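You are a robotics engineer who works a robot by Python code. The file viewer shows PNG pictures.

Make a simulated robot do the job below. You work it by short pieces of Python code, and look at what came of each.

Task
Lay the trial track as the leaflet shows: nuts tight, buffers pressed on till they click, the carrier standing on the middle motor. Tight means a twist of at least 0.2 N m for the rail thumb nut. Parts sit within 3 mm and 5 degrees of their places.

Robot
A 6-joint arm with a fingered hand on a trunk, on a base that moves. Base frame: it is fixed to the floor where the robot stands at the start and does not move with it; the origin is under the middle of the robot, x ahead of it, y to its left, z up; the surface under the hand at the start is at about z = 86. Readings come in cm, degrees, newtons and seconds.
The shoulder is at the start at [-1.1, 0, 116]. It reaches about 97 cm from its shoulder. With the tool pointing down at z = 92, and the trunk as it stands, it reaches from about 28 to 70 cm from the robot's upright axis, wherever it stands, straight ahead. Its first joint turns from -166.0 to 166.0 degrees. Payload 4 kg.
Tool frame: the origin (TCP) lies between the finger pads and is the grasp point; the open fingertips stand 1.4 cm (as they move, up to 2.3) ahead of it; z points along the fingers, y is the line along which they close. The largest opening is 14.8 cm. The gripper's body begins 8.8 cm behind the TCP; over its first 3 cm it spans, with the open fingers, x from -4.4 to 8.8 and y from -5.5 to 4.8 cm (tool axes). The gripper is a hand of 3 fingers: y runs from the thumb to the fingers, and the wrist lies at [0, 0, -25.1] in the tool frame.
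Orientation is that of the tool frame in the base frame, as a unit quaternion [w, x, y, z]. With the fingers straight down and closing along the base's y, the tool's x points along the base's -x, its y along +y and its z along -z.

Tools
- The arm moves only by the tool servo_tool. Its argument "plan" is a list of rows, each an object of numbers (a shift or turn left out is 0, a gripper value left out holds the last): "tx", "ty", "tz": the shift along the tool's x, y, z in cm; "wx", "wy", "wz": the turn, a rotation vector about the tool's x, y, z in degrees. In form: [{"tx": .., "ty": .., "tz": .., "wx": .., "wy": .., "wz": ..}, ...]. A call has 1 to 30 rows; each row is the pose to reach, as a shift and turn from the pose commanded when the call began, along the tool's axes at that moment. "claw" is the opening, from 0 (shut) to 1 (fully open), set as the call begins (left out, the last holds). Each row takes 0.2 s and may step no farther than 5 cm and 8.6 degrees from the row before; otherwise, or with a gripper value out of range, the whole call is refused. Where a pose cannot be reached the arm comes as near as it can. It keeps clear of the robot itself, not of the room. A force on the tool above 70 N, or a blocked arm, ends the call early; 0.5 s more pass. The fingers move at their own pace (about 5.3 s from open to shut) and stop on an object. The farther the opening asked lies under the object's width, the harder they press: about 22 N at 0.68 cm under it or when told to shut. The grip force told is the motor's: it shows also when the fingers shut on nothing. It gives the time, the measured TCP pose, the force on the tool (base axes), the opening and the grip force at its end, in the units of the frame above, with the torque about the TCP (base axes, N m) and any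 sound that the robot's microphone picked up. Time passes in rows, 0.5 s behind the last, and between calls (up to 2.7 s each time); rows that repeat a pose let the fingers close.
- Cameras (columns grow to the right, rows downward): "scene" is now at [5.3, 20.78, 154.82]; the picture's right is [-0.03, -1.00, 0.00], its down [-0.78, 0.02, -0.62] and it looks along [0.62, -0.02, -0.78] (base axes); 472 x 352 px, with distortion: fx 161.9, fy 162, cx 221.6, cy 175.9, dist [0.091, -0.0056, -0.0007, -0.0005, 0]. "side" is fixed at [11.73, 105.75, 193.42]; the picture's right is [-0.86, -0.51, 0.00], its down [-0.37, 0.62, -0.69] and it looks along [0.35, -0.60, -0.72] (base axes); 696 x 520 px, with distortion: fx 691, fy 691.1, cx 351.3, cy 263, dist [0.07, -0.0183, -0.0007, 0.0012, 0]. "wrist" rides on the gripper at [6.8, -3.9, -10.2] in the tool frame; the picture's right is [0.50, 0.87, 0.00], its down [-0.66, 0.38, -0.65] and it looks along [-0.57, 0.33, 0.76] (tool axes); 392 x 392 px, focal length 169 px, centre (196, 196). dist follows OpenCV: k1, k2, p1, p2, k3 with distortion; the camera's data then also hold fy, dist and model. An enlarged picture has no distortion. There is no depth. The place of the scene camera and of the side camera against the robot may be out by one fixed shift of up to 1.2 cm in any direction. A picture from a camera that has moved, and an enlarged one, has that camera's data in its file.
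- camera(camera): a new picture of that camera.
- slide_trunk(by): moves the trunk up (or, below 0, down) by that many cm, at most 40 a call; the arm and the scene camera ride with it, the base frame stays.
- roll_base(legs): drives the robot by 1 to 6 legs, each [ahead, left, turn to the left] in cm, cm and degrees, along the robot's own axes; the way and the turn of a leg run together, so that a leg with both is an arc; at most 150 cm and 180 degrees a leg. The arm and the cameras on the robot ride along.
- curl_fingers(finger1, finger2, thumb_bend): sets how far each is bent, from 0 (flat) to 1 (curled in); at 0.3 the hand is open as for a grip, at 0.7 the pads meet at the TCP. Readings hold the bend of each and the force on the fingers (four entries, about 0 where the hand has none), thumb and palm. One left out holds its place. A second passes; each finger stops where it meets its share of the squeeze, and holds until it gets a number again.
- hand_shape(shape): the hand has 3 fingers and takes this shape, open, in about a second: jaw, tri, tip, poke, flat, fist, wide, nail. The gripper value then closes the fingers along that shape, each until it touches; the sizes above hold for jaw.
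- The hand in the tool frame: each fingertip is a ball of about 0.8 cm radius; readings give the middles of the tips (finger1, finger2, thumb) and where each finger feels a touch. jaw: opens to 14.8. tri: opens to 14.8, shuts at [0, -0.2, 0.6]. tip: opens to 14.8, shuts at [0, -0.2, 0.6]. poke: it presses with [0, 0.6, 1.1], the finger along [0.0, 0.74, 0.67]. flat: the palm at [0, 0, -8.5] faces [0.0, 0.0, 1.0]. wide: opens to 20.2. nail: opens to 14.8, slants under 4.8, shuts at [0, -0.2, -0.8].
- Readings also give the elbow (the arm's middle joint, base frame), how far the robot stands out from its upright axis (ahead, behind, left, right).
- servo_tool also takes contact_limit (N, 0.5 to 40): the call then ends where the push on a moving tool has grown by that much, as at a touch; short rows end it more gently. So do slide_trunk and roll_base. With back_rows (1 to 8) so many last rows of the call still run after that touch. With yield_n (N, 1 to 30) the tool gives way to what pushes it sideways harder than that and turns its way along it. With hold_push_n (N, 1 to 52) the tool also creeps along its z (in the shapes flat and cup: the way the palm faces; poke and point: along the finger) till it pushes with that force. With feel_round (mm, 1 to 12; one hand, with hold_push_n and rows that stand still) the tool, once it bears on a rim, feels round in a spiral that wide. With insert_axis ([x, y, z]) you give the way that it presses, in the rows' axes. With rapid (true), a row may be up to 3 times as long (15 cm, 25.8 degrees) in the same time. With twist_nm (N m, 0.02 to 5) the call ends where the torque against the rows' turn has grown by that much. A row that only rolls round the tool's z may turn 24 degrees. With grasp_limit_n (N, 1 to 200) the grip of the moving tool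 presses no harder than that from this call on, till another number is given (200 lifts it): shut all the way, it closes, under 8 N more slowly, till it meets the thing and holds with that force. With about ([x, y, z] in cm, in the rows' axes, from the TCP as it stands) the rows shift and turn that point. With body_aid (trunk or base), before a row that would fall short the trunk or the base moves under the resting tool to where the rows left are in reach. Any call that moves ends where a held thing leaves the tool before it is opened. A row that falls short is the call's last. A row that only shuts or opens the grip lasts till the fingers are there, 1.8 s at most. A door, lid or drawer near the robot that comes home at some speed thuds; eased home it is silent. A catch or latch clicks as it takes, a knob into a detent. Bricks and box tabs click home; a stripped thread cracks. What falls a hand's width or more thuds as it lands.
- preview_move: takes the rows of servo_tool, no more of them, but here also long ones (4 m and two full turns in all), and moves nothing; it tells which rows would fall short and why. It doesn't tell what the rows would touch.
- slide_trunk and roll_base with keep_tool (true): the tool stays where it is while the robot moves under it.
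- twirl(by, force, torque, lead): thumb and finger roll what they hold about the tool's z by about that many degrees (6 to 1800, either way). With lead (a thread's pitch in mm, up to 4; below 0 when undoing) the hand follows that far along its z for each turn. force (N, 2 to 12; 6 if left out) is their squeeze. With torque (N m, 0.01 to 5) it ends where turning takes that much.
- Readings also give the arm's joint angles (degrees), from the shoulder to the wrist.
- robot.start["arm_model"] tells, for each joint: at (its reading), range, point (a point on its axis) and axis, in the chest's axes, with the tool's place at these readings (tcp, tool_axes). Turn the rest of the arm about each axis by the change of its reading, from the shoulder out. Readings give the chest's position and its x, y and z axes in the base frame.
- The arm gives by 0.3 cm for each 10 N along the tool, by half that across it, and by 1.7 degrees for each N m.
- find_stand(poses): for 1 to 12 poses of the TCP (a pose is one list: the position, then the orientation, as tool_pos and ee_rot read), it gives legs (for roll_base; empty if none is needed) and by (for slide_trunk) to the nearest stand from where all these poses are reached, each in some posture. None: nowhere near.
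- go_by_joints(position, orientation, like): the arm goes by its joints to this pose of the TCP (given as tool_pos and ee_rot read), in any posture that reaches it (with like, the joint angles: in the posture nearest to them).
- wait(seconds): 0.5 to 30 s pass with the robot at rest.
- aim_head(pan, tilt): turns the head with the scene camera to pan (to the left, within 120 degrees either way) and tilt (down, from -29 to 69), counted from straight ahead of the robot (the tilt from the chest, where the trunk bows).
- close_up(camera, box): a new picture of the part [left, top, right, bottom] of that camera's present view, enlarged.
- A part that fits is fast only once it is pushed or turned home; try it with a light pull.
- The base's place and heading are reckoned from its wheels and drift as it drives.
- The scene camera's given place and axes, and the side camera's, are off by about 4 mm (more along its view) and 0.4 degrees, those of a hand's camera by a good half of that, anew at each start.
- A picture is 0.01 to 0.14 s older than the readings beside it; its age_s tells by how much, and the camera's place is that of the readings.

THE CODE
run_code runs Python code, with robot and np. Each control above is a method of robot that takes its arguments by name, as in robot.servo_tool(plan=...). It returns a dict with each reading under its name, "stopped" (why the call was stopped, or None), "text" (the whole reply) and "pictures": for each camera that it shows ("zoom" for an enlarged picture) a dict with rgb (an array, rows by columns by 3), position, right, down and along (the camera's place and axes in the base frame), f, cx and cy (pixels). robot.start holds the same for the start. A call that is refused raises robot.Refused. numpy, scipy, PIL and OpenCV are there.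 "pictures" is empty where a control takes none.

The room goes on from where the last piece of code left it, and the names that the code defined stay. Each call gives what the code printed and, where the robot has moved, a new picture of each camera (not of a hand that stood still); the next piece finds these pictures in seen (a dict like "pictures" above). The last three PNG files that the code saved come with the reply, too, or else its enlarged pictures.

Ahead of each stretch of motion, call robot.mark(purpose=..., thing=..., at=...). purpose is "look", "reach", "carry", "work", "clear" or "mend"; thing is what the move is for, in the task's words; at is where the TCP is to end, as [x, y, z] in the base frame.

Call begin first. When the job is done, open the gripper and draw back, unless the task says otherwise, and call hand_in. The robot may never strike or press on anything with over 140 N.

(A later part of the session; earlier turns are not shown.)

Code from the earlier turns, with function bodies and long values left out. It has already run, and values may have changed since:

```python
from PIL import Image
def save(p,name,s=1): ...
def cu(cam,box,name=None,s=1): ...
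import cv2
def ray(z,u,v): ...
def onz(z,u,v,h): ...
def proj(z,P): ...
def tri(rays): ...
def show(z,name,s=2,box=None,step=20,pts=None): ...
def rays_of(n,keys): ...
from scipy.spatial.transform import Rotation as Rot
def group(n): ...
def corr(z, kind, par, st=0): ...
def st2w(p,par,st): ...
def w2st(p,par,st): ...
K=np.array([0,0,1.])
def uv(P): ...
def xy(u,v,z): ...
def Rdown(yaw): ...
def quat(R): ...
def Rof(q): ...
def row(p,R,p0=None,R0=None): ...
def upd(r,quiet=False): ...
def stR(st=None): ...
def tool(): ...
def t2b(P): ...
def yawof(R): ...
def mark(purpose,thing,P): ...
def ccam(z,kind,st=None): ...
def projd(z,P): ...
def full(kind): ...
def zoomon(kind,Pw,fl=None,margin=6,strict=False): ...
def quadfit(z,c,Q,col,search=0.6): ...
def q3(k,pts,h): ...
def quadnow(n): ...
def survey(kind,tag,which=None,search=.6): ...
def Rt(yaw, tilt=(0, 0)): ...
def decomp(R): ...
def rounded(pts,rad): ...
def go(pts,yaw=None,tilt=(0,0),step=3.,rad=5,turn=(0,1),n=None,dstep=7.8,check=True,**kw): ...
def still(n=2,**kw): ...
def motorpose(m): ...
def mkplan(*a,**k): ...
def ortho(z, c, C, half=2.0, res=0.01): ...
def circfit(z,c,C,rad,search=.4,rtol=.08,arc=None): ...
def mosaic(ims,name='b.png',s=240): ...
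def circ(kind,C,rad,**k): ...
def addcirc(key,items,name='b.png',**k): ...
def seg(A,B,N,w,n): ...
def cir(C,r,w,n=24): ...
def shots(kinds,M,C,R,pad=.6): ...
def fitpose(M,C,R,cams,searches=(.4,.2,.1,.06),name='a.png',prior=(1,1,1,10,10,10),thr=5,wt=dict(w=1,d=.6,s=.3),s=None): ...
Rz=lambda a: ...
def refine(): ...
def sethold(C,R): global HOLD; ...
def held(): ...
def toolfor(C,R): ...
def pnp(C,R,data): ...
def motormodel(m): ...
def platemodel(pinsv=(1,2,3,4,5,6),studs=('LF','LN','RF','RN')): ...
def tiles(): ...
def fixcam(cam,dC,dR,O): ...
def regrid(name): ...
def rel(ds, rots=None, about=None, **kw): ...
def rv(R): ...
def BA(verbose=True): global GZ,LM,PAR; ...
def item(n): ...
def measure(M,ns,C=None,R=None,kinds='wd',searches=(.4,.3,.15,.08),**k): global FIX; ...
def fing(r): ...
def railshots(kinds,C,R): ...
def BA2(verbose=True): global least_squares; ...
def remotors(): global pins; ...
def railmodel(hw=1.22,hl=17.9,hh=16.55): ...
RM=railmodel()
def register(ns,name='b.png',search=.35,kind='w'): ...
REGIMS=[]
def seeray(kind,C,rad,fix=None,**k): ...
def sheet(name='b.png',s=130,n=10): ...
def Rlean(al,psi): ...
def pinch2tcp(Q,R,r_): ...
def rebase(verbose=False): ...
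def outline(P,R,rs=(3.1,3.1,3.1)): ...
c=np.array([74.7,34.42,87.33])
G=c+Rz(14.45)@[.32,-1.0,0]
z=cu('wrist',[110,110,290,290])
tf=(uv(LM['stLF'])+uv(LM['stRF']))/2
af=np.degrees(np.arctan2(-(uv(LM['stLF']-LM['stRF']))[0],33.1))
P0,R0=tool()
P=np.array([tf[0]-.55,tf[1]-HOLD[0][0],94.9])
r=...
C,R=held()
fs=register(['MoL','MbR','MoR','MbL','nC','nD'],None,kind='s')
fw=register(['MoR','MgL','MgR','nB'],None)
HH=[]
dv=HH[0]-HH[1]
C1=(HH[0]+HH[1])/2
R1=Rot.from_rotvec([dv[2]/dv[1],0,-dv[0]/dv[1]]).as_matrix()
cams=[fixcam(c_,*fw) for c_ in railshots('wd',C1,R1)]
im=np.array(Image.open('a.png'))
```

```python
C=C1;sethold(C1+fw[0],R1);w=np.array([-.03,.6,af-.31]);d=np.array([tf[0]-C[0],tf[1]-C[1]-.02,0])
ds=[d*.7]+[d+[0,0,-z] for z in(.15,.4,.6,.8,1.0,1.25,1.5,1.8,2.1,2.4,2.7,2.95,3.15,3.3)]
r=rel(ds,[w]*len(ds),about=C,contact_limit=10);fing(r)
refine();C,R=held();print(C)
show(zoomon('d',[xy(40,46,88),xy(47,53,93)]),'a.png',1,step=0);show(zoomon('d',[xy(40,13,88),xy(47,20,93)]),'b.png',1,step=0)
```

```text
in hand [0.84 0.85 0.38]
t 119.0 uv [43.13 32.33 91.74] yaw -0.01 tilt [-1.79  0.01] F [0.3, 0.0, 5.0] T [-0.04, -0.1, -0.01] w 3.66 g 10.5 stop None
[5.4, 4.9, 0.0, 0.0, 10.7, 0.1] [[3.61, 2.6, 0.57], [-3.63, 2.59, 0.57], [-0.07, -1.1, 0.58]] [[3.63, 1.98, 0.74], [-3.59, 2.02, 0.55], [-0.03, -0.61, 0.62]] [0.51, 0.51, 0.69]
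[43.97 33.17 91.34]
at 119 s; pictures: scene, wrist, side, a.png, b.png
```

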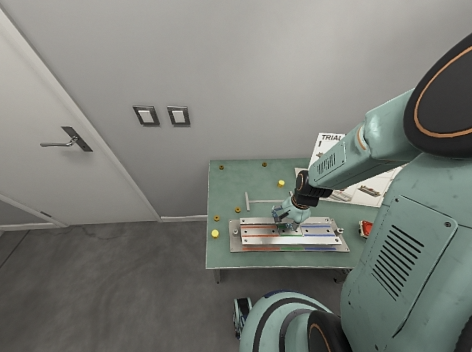

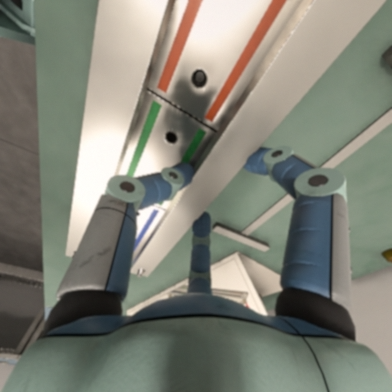

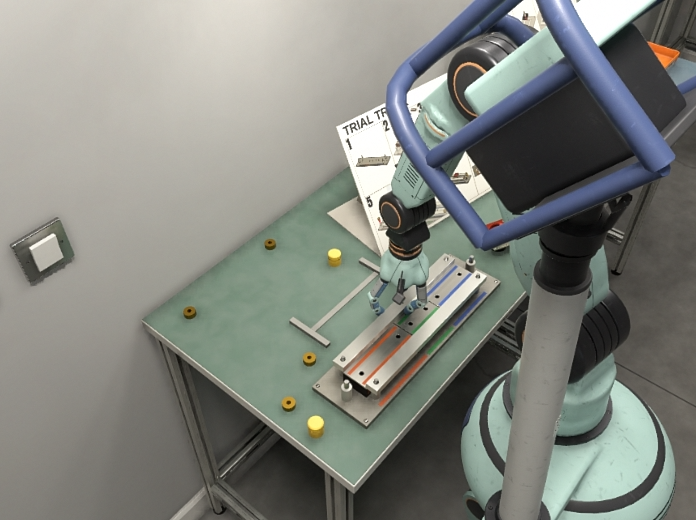

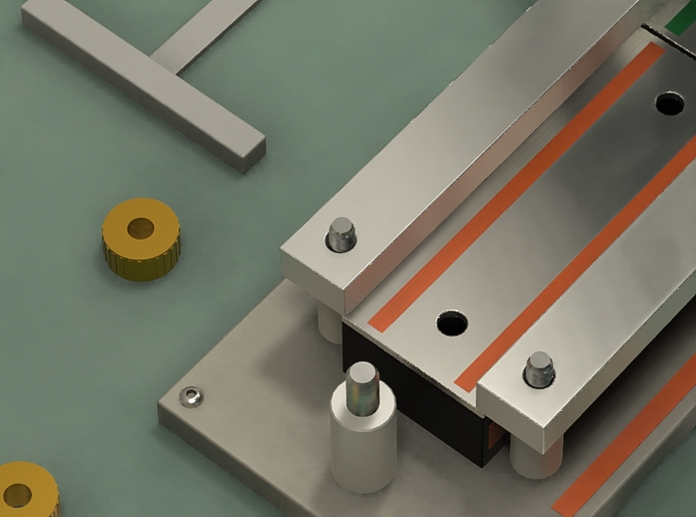

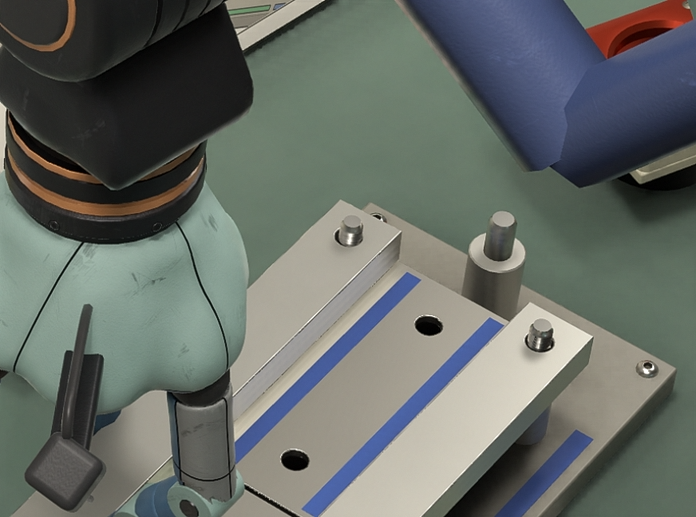

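```python
P0=tool()[0];mark('clear','second rail',P0+[8,0,5])
r=upd(robot.curl_fingers(thumb_bend=.59));fing(r)
r=go([P0+[.5,0,1],P0+[1,0,4.5],P0+[9,0,5]],yaw=0,rad=2.5,step=2.5)
r=upd(robot.hand_shape(shape='nail'));fing(r)
N=uv(LM['nB']);mark('reach','rail thumb nut',N)
r=go([[N[0]-6,N[1],96],[N[0]-.3,N[1],91]],yaw=0,rad=6,step=2.0,claw=.27);fing(r);print(r['stands out'],r['robot x, y, heading'])
refine();z=cu('wrist',[110,100,290,280]);show(z,'a.png',2,step=0)
show(zoomon('d',[xy(73,28,86),xy(84,39,96),xy(84,28,96),xy(73,39,86)]),'b.png',1.2,step=0)
print(circ('w',N,.42)[:2],circ('w',N,1.3,rtol=.1)[:2],N)
```

```text
t 119.8 uv [43.35 32.32 91.77] yaw -0.01 tilt [-1.47  0.04] F [5.5, -0.9, 1.8] T [-0.01, -0.05, 0.01] w 4.77 g 2.5 stop None
[2.7, 2.5, 0.0, 0.0, 0.0, 0.1] [[3.65, 2.27, 0.55], [-3.63, 2.28, 0.59], [-0.05, -2.89, 0.55]] [[3.59, 1.66, 0.56], [-3.58, 1.64, 0.56], None] [0.51, 0.51, 0.58]
t 120.8 uv [45.82 32.41 95.97] yaw -0.10 tilt [-1.23  0.14] F [0.2, 0.2, -0.8] T [0.01, 0.01, -0.01] w 4.45 g 0.0 stop stopped in row 4: the held thing left the tool; the commanded pose is now the measured one
t 121.7 uv [45.77 32.42 96.01] yaw -0.01 tilt [-1.16  0.23] F [0.0, 1.0, 0.1] T [0.01, 0.0, 0.0] w 14.07 g 0.0 stop None
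[0.1, 0.0, 0.1, 0.0, 0.0, 0.0] [[7.02, 4.18, 0.69], [-6.94, 3.97, 0.7], [0.03, -8.08, 0.7]] None [0.3, 0.31, 0.32]
t 126.3 uv [78.85 33.35 90.91] yaw -0.17 tilt [-0.25  0.06] F [-0.3, 0.4, -0.5] T [0.03, 0.0, -0.01] w 3.86 g 0.1 stop None
[0.1, 0.0, 0.0, 0.0, 0.1, 0.0] [[2.39, 1.41, -0.78], [-2.41, 1.47, -0.8], [0.01, -2.77, -0.79]] None [0.64, 0.64, 0.52]
[72.3, 26.0, 33.7, 26.0] [17.67, 35.69, -9.6]
(array([79.02, 33.32, 87.14]), np.float64(0.43)) (array([79.02, 33.32, 87.14]), np.float64(1.22)) [79.02 33.33 87.14]
at 126 s; pictures: scene, wrist, side, a.png, b.png
```

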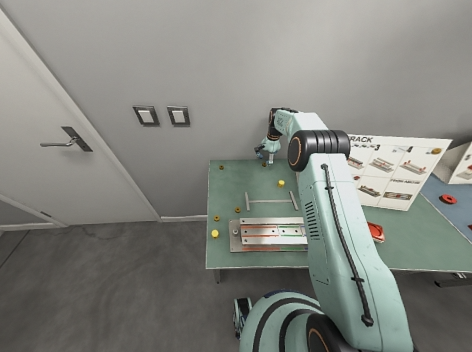

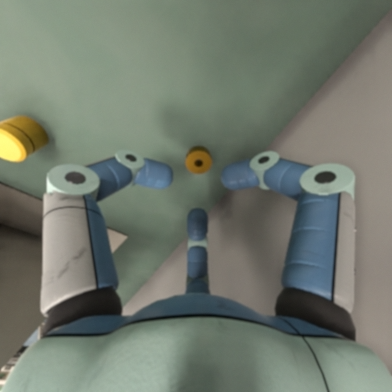

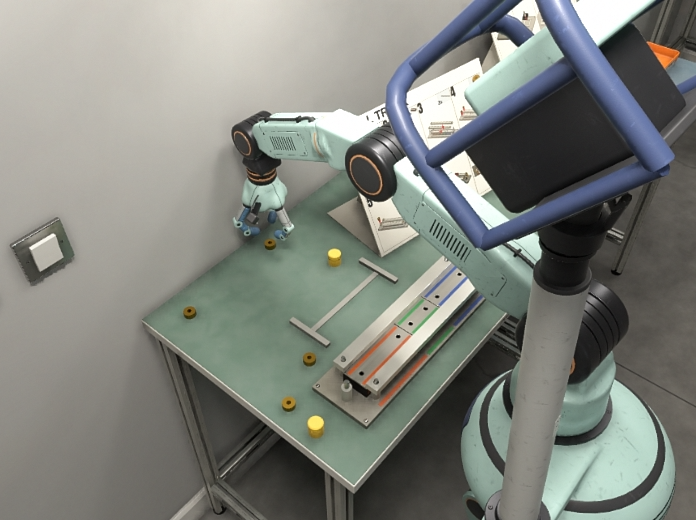

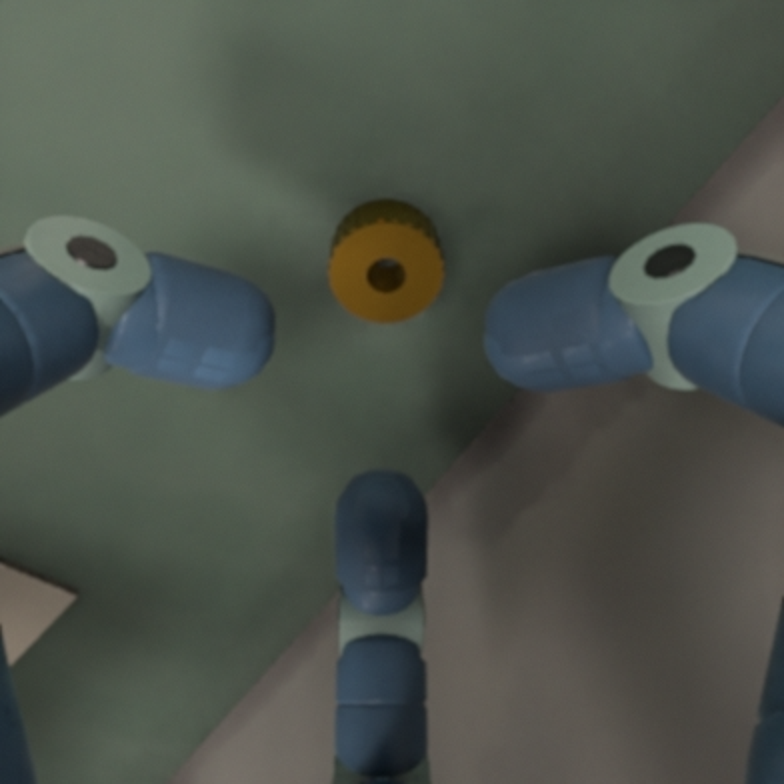

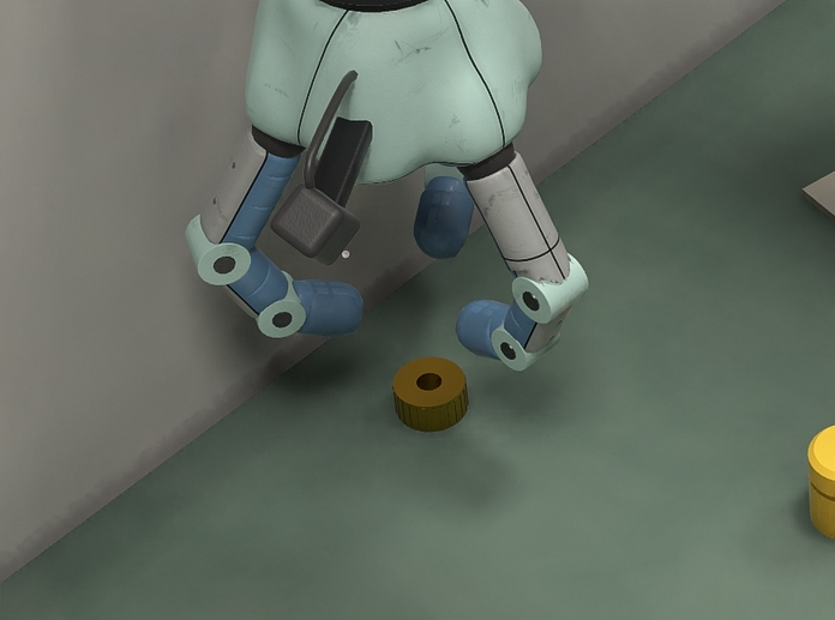

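```python
show(zoomon('d',[xy(33,12,88),xy(47,54,93),xy(33,54,88),xy(47,12,93)]),'c.png',1.5,step=0)
Ns=circ('w',N,.42)[0];d=Ns-tool()[0]
r=rel([[d[0],d[1],-z] for z in(.5,1,1.5,2,2.5,3,3.5,3.9,4.2,4.45,4.7,4.9,5.1,5.3,5.5)],contact_limit=3);fing(r)
assert tool()[0][2]<86.6
r=still(1,claw=0,grasp_limit_n=7);fing(r)
refine();z=cu('wrist',[130,120,260,250]);show(z,'a.png',2,step=0)
show(zoomon('d',[xy(75,30,86),xy(82,37,92)]),'b.png',1.2,step=0)
```

```text
t 129.8 uv [78.94 33.22 85.98] yaw -0.17 tilt [-0.16 -0.01] F [-0.2, 0.0, 1.3] T [-0.01, -0.05, -0.01] w 3.99 g 0.0 stop stopped in row 15: the force on the tool changed by as much as was asked; the commanded pose now lies on the row's line, as far along as the tool got
[0.7, 0.9, 0.0, 0.0, 0.1, 0.0] [[2.39, 1.41, -0.78], [-2.41, 1.47, -0.8], [0.01, -2.77, -0.79]] [[2.03, 1.24, -0.02], [-2.02, 1.2, -0.06], None] [0.63, 0.64, 0.52]
t 131.4 uv [78.94 33.23 85.92] yaw -0.17 tilt [-0.16 -0.01] F [-0.2, 0.4, -0.2] T [-0.03, 0.0, 0.02] w 2.06 g 7.1 stop None
[5.6, 5.8, 0.0, 0.1, 4.3, 0.1] [[1.49, 0.81, -0.89], [-1.57, 0.8, -0.81], [0.01, -1.76, -0.85]] [[0.97, 0.51, -0.96], [-0.9, 0.75, -0.81], [0.07, -1.22, -0.93]] [0.71, 0.71, 0.57]
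at 131 s; pictures: scene, wrist, side, c.png, a.png, b.png
```

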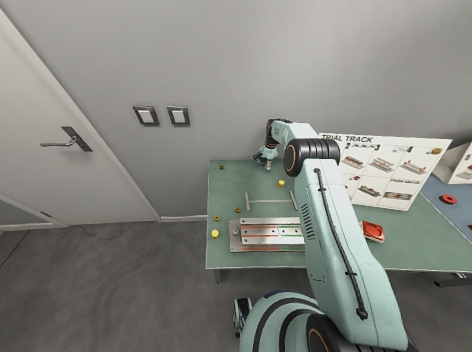

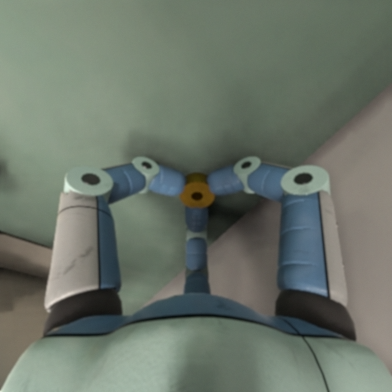

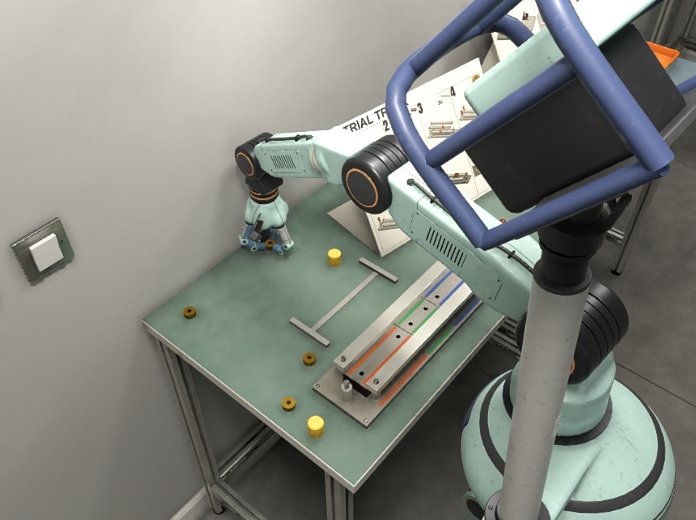

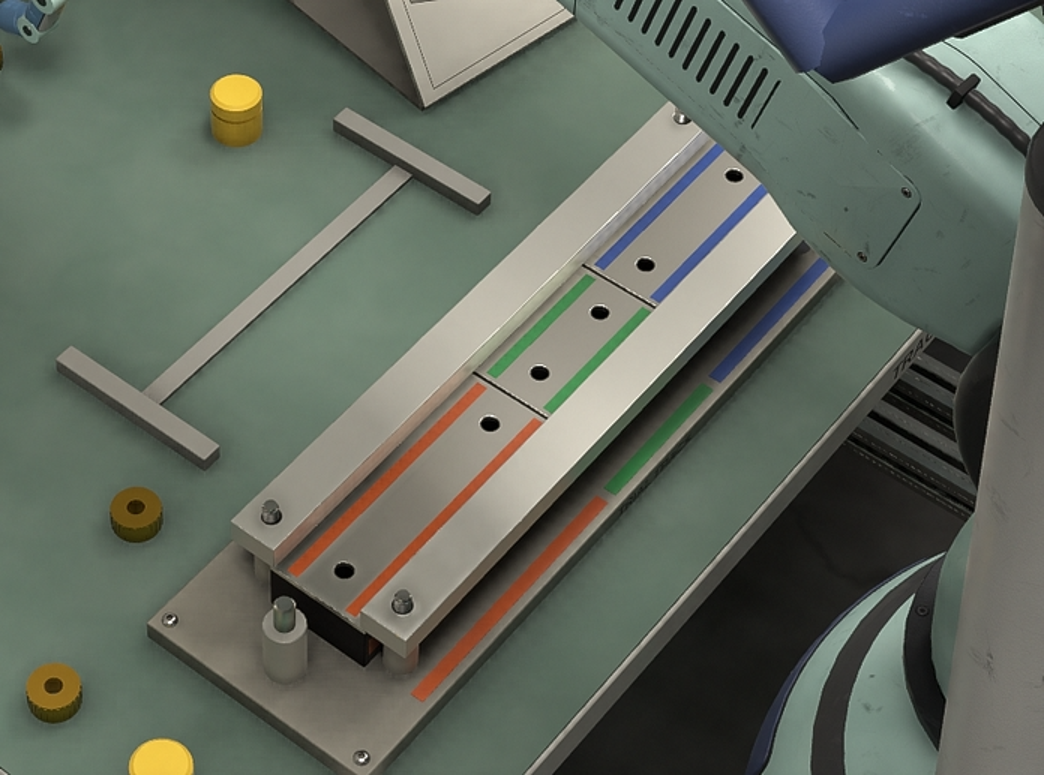

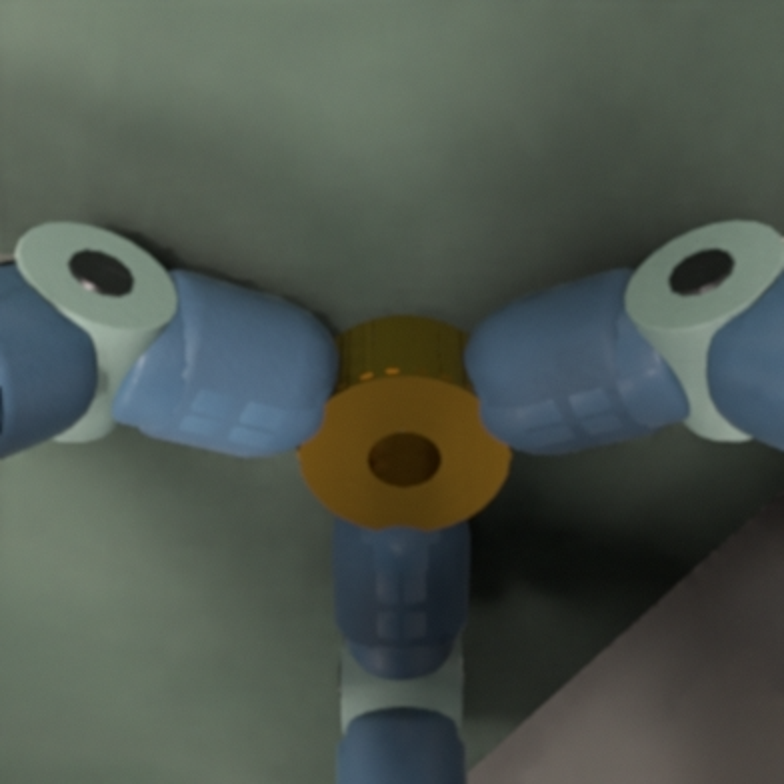

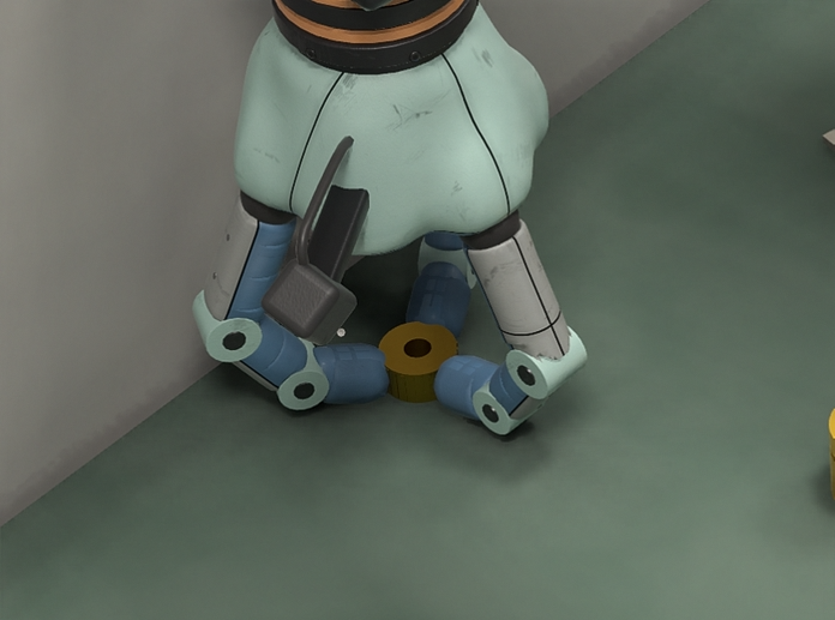

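```python
def nutmodel(az=None):
    M=cir([0,0,0],.425,None,40)+cir([0,0,0],1.225,None,60)
    if az is not None: M+=[m for m in cir([0,0,-1.15],1.25,None,90) if m[1]@np.array([np.cos(np.radians(az)),np.sin(np.radians(az)),0])>.85]
    return M
Ns=circ('w',N,.42)[0];NM=nutmodel(120);C,R=fitpose(NM,Ns,np.eye(3),shots('w',NM,Ns,np.eye(3)),searches=(.1,.06),prior=(1,1,1,3,3,.01),name=None);sethold(C,R);sethold(Ns,np.eye(3))
S=uv(LM['stRF']);P0,R0=tool();P=S+[0,0,2.4+1.15]-R0@HOLD[0]
mark('carry','rail thumb nut',P-[0,0,2.6])
r=go([P0+[-.3,0,3],P0+[-5,0,10],[54,29,96.5],P+[.8,.9,.8],P],yaw=0,rad=5,step=2.8);fing(r)
show(full('w'),'a.png',2,step=0)
```

```text
w C [78.96 33.4  87.32] rot [ 0.77  0.73 -0.  ] inl 99 / 115
in hand [ 0.18  0.02 -1.4 ]
in hand [ 0.05  0.09 -1.22]
t 135.8 uv [43.56 16.76 94.82] yaw -0.17 tilt [ 0.11 -0.4 ] F [-0.1, 0.5, 0.2] T [0.02, 0.0, 0.01] w 2.03 g 7.0 stop None
[6.2, 5.7, 0.0, 0.0, 3.8, 0.2] [[1.49, 0.81, -0.89], [-1.45, 0.81, -0.94], [0.01, -1.76, -0.85]] [[1.05, 0.53, -0.9], [-0.89, 0.67, -0.88], [0.12, -1.11, -0.88]] [0.71, 0.71, 0.57]
at 136 s; pictures: scene, wrist, side, a.png
```

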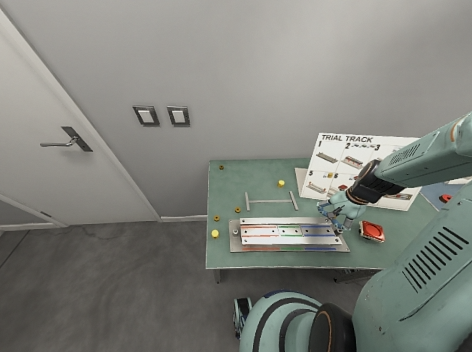

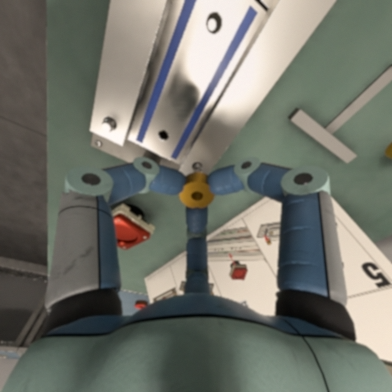

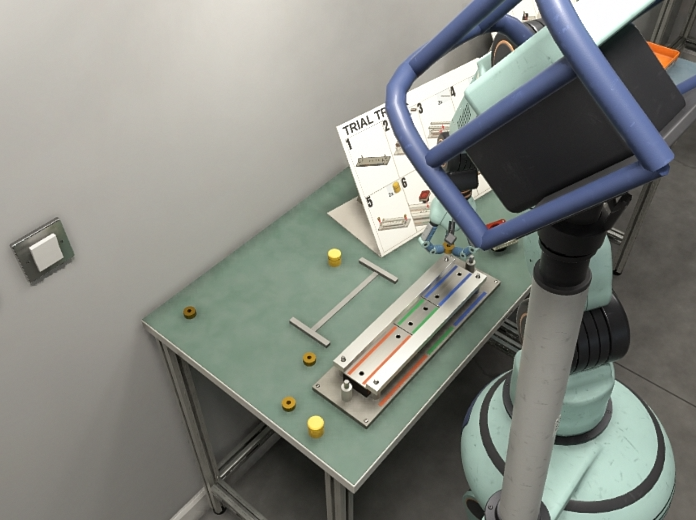

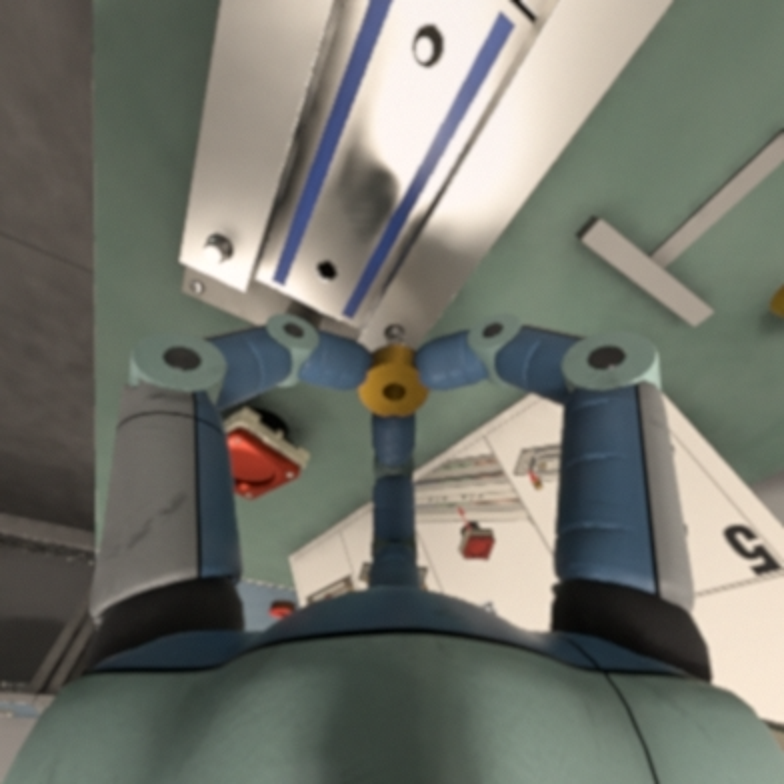

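```python
def nutover(st,wmarks,smarks=None,use='wd'):
    refine();C,R=held();fw=register([st]+wmarks,None,search=.3)
    rs={'w':seeray('w',C,.425,fw,search=.3,rtol=.02)}
    if 'd' in use: rs['d']=seeray('d',C,.425,search=.35,rtol=.02)
    if smarks: rs['s']=seeray('s',C,.425,register(smarks,None,kind='s'),search=.35,rtol=.02)
    dC,Rp,O=fw;Ch=Rp.T@(C-O-dC)+O;o,d=rs['w'];Ch=o+d*((Ch-o)@d)
    print('by hold',Ch)
    for k in rs:
        if k!='w': print('w'+k,*tri([rs['w'],rs[k]]))
    print('stud',uv(LM[st]));sheet()
    return tri(list(rs.values()))[0] if len(rs)>1 else Ch
C=nutover('stRF',['stRN','MbR','MbL'],['MbL','MgL','MoL'])
show(cu('wrist',[150,140,240,230]),'a.png',1.6,step=0);show(zoomon('d',[xy(*S)]),'c.png',1.2,step=0)
```

```text
reg w [-0.08  0.05  0.09  0.06  0.06  0.16] {'stRF': 0.3, 'stRN': 0.03, 'MbR': 0.03, 'MbL': 0.01}
reg s [ 0.04  0.03 -0.01 -0.03 -0.    0.05] {'MbL': 0.0, 'MgL': 0.01, 'MoL': 0.0}
by hold [43.49 16.76 95.85]
wd [43.49 16.79 95.88] [0.013634747181300354, 0.013634747181279763]
ws [46.75 11.14 88.42] [0.007580341400893329, 0.007580341400887173]
stud [43.75 16.63 92.36]
at 136 s; pictures: b.png, a.png, c.png
```

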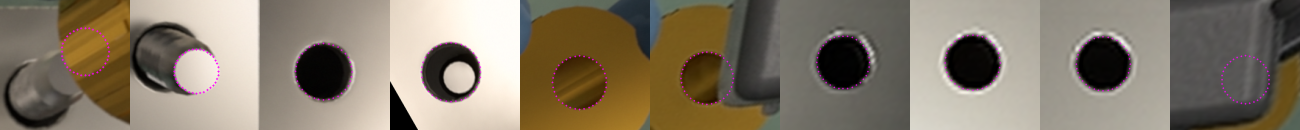

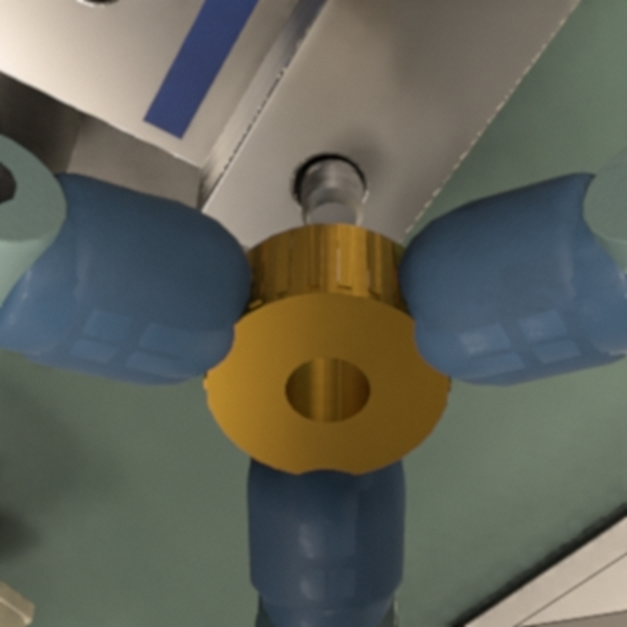

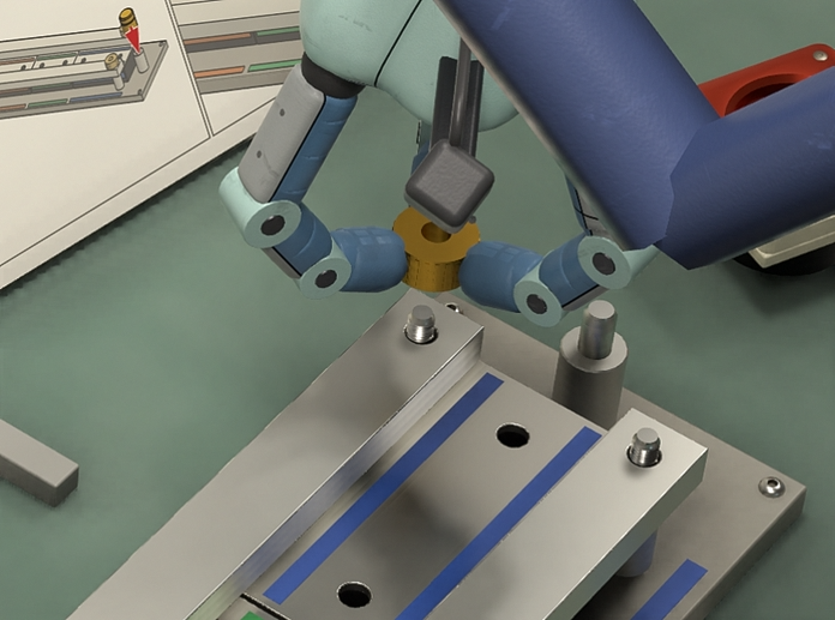

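```python
C=np.array([43.49,16.77,95.86]);d=S-C;z0=tool()[0][2]
r=rel([[d[0]*.7,d[1]*.7,-.3]]+[[d[0],d[1],-z] for z in(.8,1.3,1.75,2.05,2.25,2.4,2.55,2.7,2.85,3.0,3.15)],contact_limit=3);fing(r)
def nutnow(st,wmarks,name='a.png'):
    refine();C,R=held();fw=register(wmarks,None,search=.3);o,d=seeray('w',C,.425,fw,search=.4,rtol=.02);REGIMS.clear()
    dC,Rp,O=fw;Ch=Rp.T@(C-O-dC)+O;Ch=o+d*((Ch-o)@d);S=uv(LM[st]);Q,e=tri([(o,d),(S,K)])
    print('nut by hold',Ch,'off',(Ch-S)[:2],'top if on axis %.2f miss %.2f'%(Q[2],2*e[0]))
    a=cu('wrist',[140,135,250,245])['rgb'];b=zoomon('d',[xy(*S)])['rgb']
    Image.fromarray(np.hstack([cv2.resize(np.asarray(a).astype(np.uint8),(517,517)),np.asarray(b).astype(np.uint8)])).save(name);return Q
Q=nutnow('stRF',['stRN','MbR'])
```

```text
t 138.4 uv [43.92 16.49 92.22] yaw -0.17 tilt [ 0.11 -0.4 ] F [0.0, -0.3, 0.5] T [-0.01, 0.01, 0.0] w 2.04 g 7.4 stop stopped in row 10: the force on the tool changed by as much as was asked; the commanded pose now lies on the row's line, as far along as the tool got
[6.2, 5.8, 0.0, 0.1, 5.8, 0.0] [[1.49, 0.81, -0.89], [-1.5, 0.8, -0.9], [0.01, -1.76, -0.85]] [[0.99, 0.49, -0.92], [-0.92, 0.65, -0.83], [0.16, -1.33, -0.68]] [0.71, 0.71, 0.57]
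reg w [ 0.02 -0.02 -0.05  0.04  0.06  0.09] {'stRN': 0.02, 'MbR': 0.02}
nut by hold [43.99 16.63 93.44] off [ 0.24 -0.  ] top if on axis 93.58 miss 0.21
at 138 s; pictures: scene, wrist, side, a.png
```

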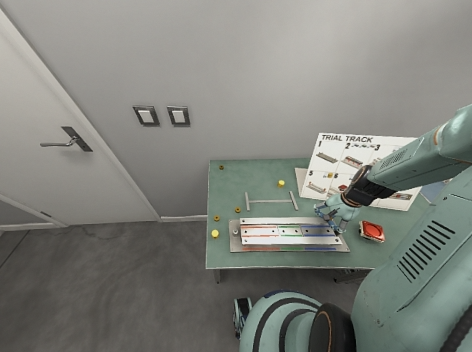

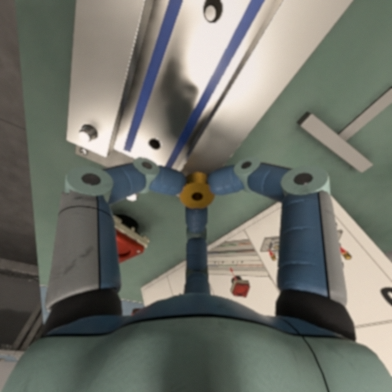

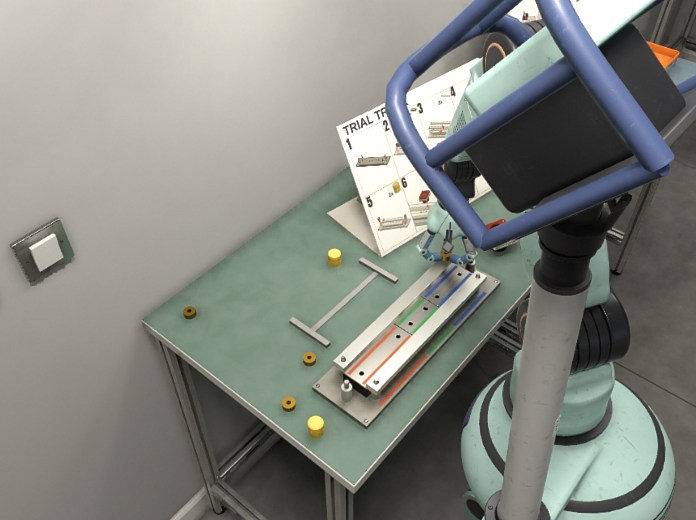

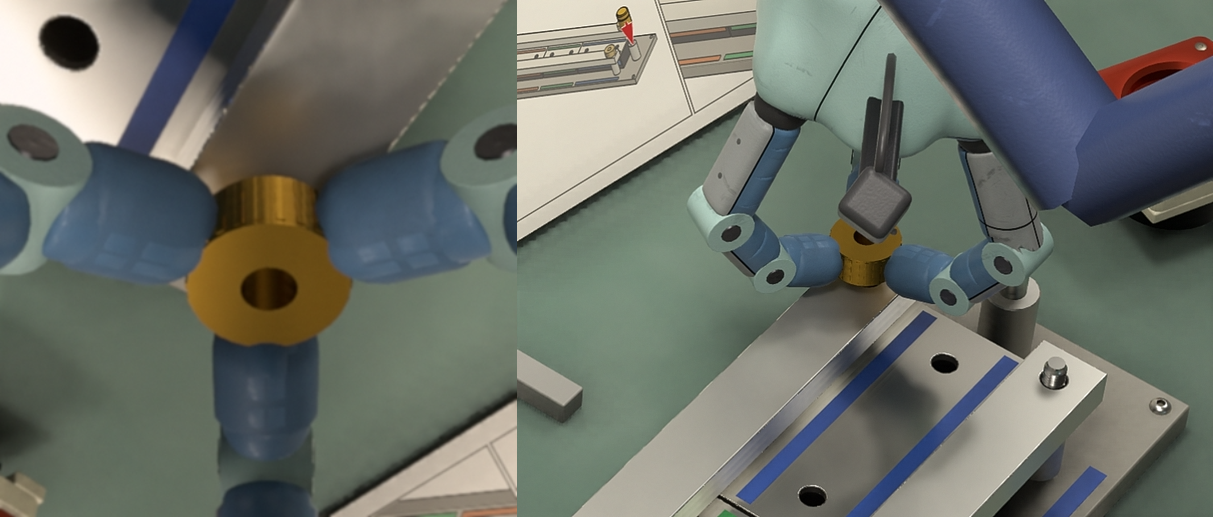

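```python
C=np.array([43.99,16.63,93.44])
for k,fx in(('d',None),('s',register(['MbL','MgL','MoL','MbR'],None,kind='s'))):
    o,d=seeray(k,C,1.225,fx,search=.4,rtol=.01);print(k,o+d*((C-o)@d),tri([(o,d),(S,K)]))
    o,d=seeray(k,C,.425,fx,search=.4,rtol=.01);print(k,o+d*((C-o)@d),tri([(o,d),(S,K)]))
sheet()
```

```text
reg s [ 0.03  0.03 -0.01 -0.07 -0.    0.01] {'MbL': 0.01, 'MgL': 0.01, 'MoL': 0.01, 'MbR': 0.01}
d [43.94 16.65 93.4 ] (array([43.83, 16.67, 93.47]), [0.09001947370430875, 0.09001947370430603])
d [43.95 16.67 93.38] (array([43.84, 16.68, 93.44]), [0.10067802802299913, 0.10067802802297697])
s [43.92 16.6  93.43] (array([43.8 , 16.66, 93.57]), [0.06424988940042335, 0.06424988940041222])
s [44.24 16.4  93.71] (array([43.87, 16.71, 94.26]), [0.14685129868643618, 0.14685129868645244])
at 138 s; pictures: b.png
```

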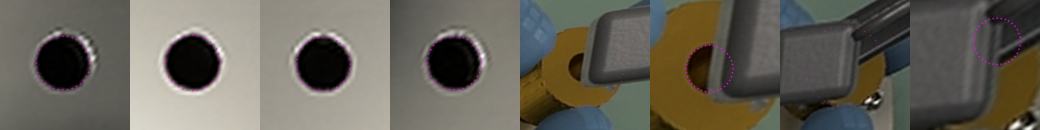

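```python
r=rel([[-.1,-.01,.08],[-.19,-.03,.08],[-.19,-.03,0]]+[[-.19,-.03,-z] for z in(.12,.25,.4,.55,.7)],contact_limit=3);fing(r)
Q=nutnow('stRF',['stRN','MbR'])
```

```text
t 140.0 uv [43.82 16.34 91.98] yaw -0.17 tilt [ 0.11 -0.4 ] F [0.4, 1.4, -1.4] T [0.01, -0.01, -0.01] w 2.01 g 7.0 stop stopped in row 6: the force on the tool changed by as much as was asked; the commanded pose now lies on the row's line, as far along as the tool got
[5.7, 5.6, 0.0, 0.0, 3.9, 0.0] [[1.49, 0.81, -0.89], [-1.5, 0.79, -0.77], [0.01, -1.76, -0.85]] [[0.98, 0.52, -0.93], [-0.88, 0.61, -0.83], [0.13, -1.21, -0.87]] [0.71, 0.71, 0.58]
reg w [-0.09  0.05 -0.01  0.05  0.08  0.1 ] {'stRN': 0.02, 'MbR': 0.02}
nut by hold [43.86 16.41 93.1 ] off [ 0.11 -0.22] top if on axis 93.38 miss 0.01
at 140 s; pictures: scene, wrist, side, a.png
```

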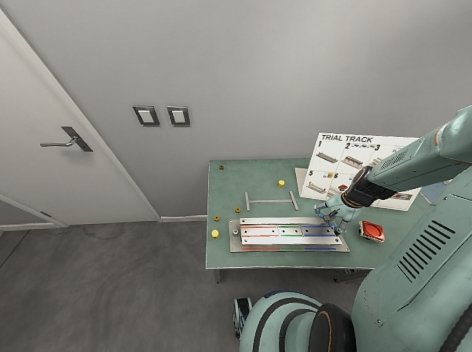

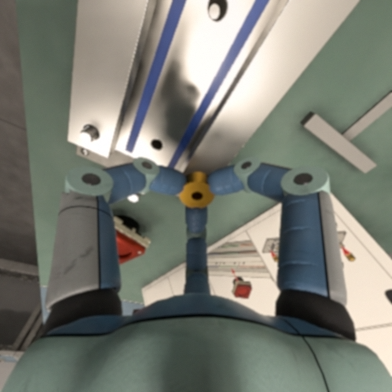

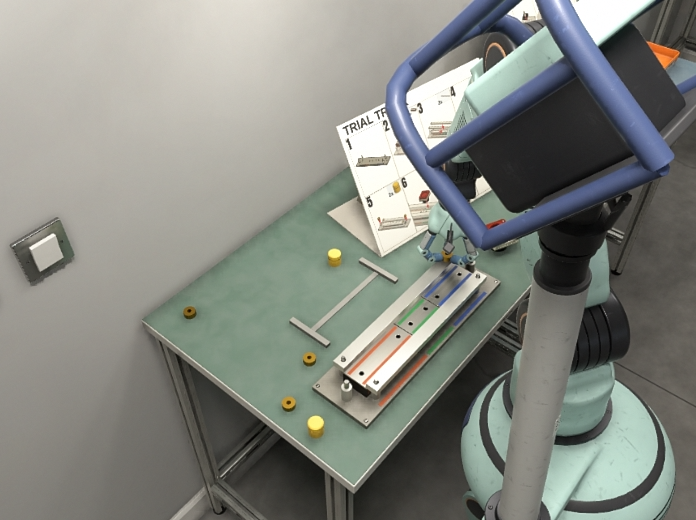

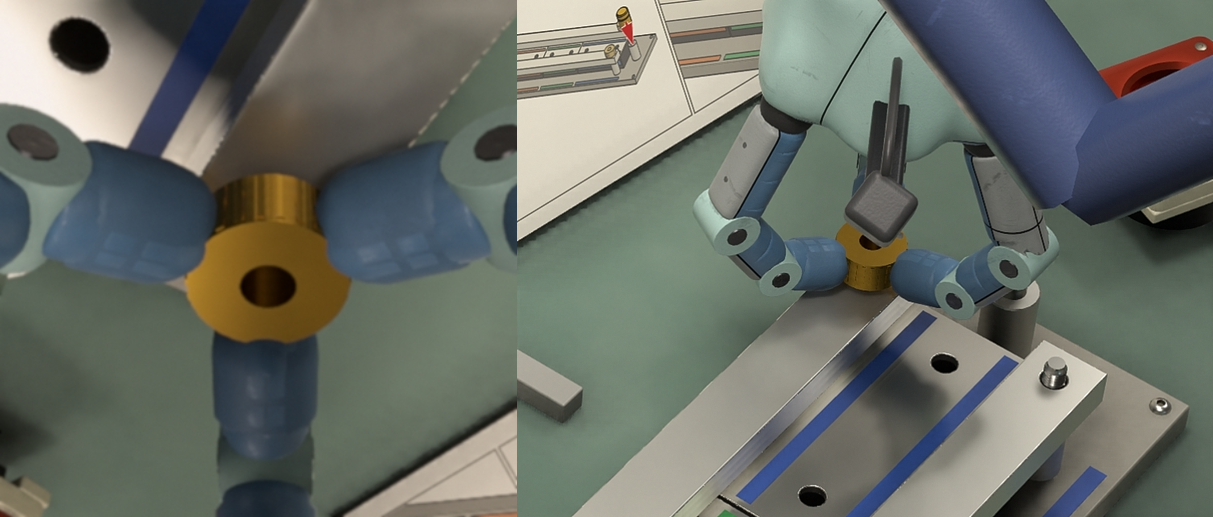

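```python
mark('work','rail thumb nut',tool()[0]-[0,0,.5])
r=upd(robot.twirl(by=720,force=6,torque=.25,lead=1.25));print(r['text'])
Q=nutnow('stRF',['stRN','MbR'])
```

```text
t 172.6 uv [43.69 16.48 91.87] yaw 179.34 tilt [0.05 0.41] F [0.0, 0.4, 0.1] T [0.0, -0.02, 0.01] w 2.78 g 0.1 stop None
time_s: 172.6
tool_pos: [45.79, 8.96, 91.87]
ee_rot: [0.003, -0.64, 0.769, 0.002]
wrist_force: [0.0, 0.4, 0.1]
mean force: [0.09, -0.22, -0.59]
wrist_torque: [0.0, -0.02, 0.01]
width: 2.78
grasp_force: 0.1
shape: nail
bend: [0.68, 0.68, 0.55]
finger forces: [0.0, 0.0, 0.0, 0.0, 0.1, 0.0]
fingertips: [[1.91, 1.13, -0.75], [-1.93, 1.14, -0.77], [0.05, -2.22, -0.88]]
joint angles: [33.5, 25.9, 0.0, 125.1, 7.2, 25.2, 140.9]
elbow: [33.67, 21.88, 146.65]
trunk travel left (down, up): [-30.7, 0.9]
robot x, y, heading: [17.67, 35.69, -9.6]
stands out: [39.7, 26.0, 33.7, 31.4]
chest position: [13.56, 36.52, 116.27]
chest axes: [[0.9822, -0.1668, -0.0857], [0.1675, 0.9859, 0.0], [0.0845, -0.0144, 0.9963]]
head pan, tilt: [-1.5, 51.5]
fingers rolled: 720.0
strokes: 5
reg w [-0.14  0.19 -0.01  0.09 -0.09  0.1 ] {'stRN': 0.03, 'MbR': 0.1}
nut by hold [43.88 16.43 93.18] off [ 0.13 -0.2 ] top if on axis 92.91 miss 0.01
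at 173 s; pictures: scene, wrist, side, a.png
```

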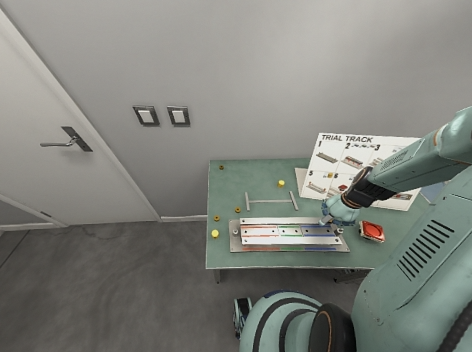

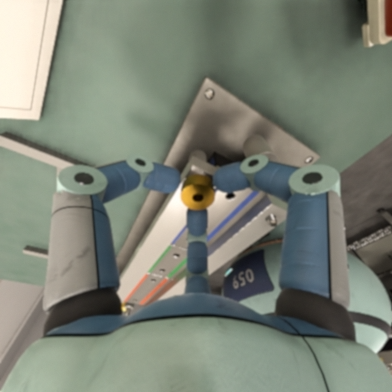

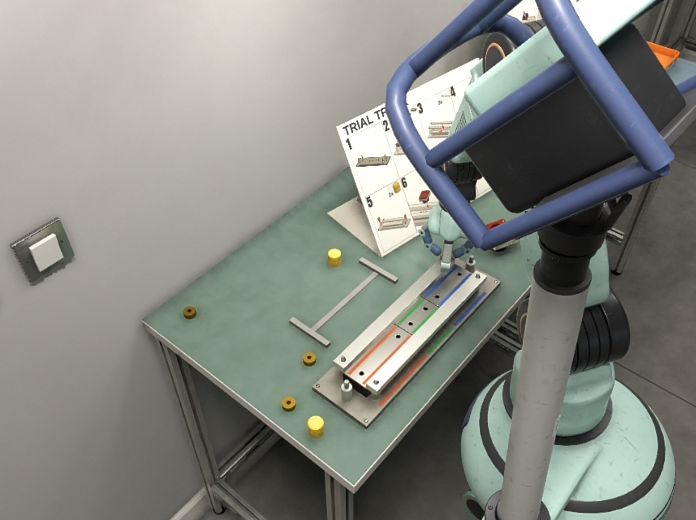

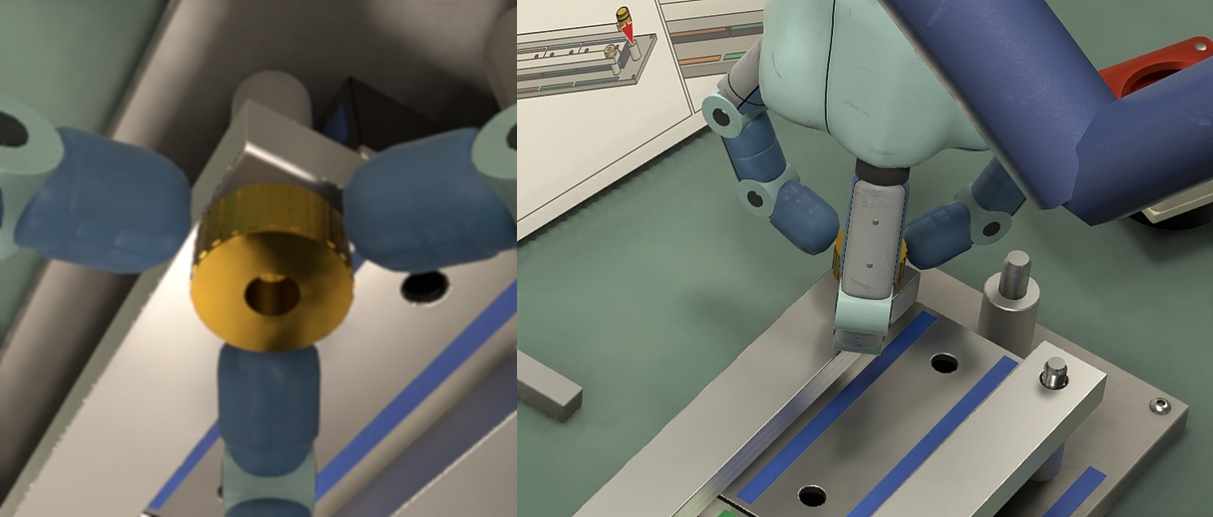

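```python
fw=register(['stRN','MbL','MgR','MgL','MoR'],None,search=.45)
C=S+[0,0,.7]
for rad in(.425,1.225):
    o,d=seeray('w',C+fw[0],rad,fw,search=.4,rtol=.01);print(tri([(o,d),(S,K)]))
fs=register(['MbL','MgL','MoL'],None,kind='s')
for rad in(.425,1.225):
    o,d=seeray('s',C,rad,fs,search=.4,rtol=.01);print(tri([(o,d),(S,K)]))
for st in('stLF','stLN','stRN'):
    h=uv(LM[st]);h[2]=91.55
o=np.array([43.77,33.17,91.55]);cams=railshots('ds',o,np.eye(3));fitpose(railmodel(1.26),o,np.eye(3),cams,searches=(.2,.1),prior=(.03,.03,1,.01,.01,.1),name=None)
sheet();show(zoomon('s',[xy(*S)]),'a.png',2,step=0)
```

```text
reg w [ 0.01  0.11  0.13  0.1  -0.11  0.25] {'stRN': 0.04, 'MbL': 0.07, 'MgR': 0.04, 'MgL': 0.0, 'MoR': 0.06}
(array([43.71, 16.61, 92.91]), [0.04354422427458411, 0.04354422427456885])
(array([43.71, 16.61, 92.91]), [0.041343662820700545, 0.041343662820688284])
reg s [ 0.03  0.03 -0.01 -0.03 -0.    0.04] {'MbL': 0.0, 'MgL': 0.01, 'MoL': 0.0}
(array([43.63, 16.56, 92.83]), [0.1333362558485372, 0.13333625584854727])
(array([43.79, 16.66, 93.54]), [0.046991691429479086, 0.046991691429472904])
ddss C [43.74 33.16 91.41] rot [ 0.   -0.   -0.02] inl 301 / 904
at 173 s; pictures: b.png, a.png
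```

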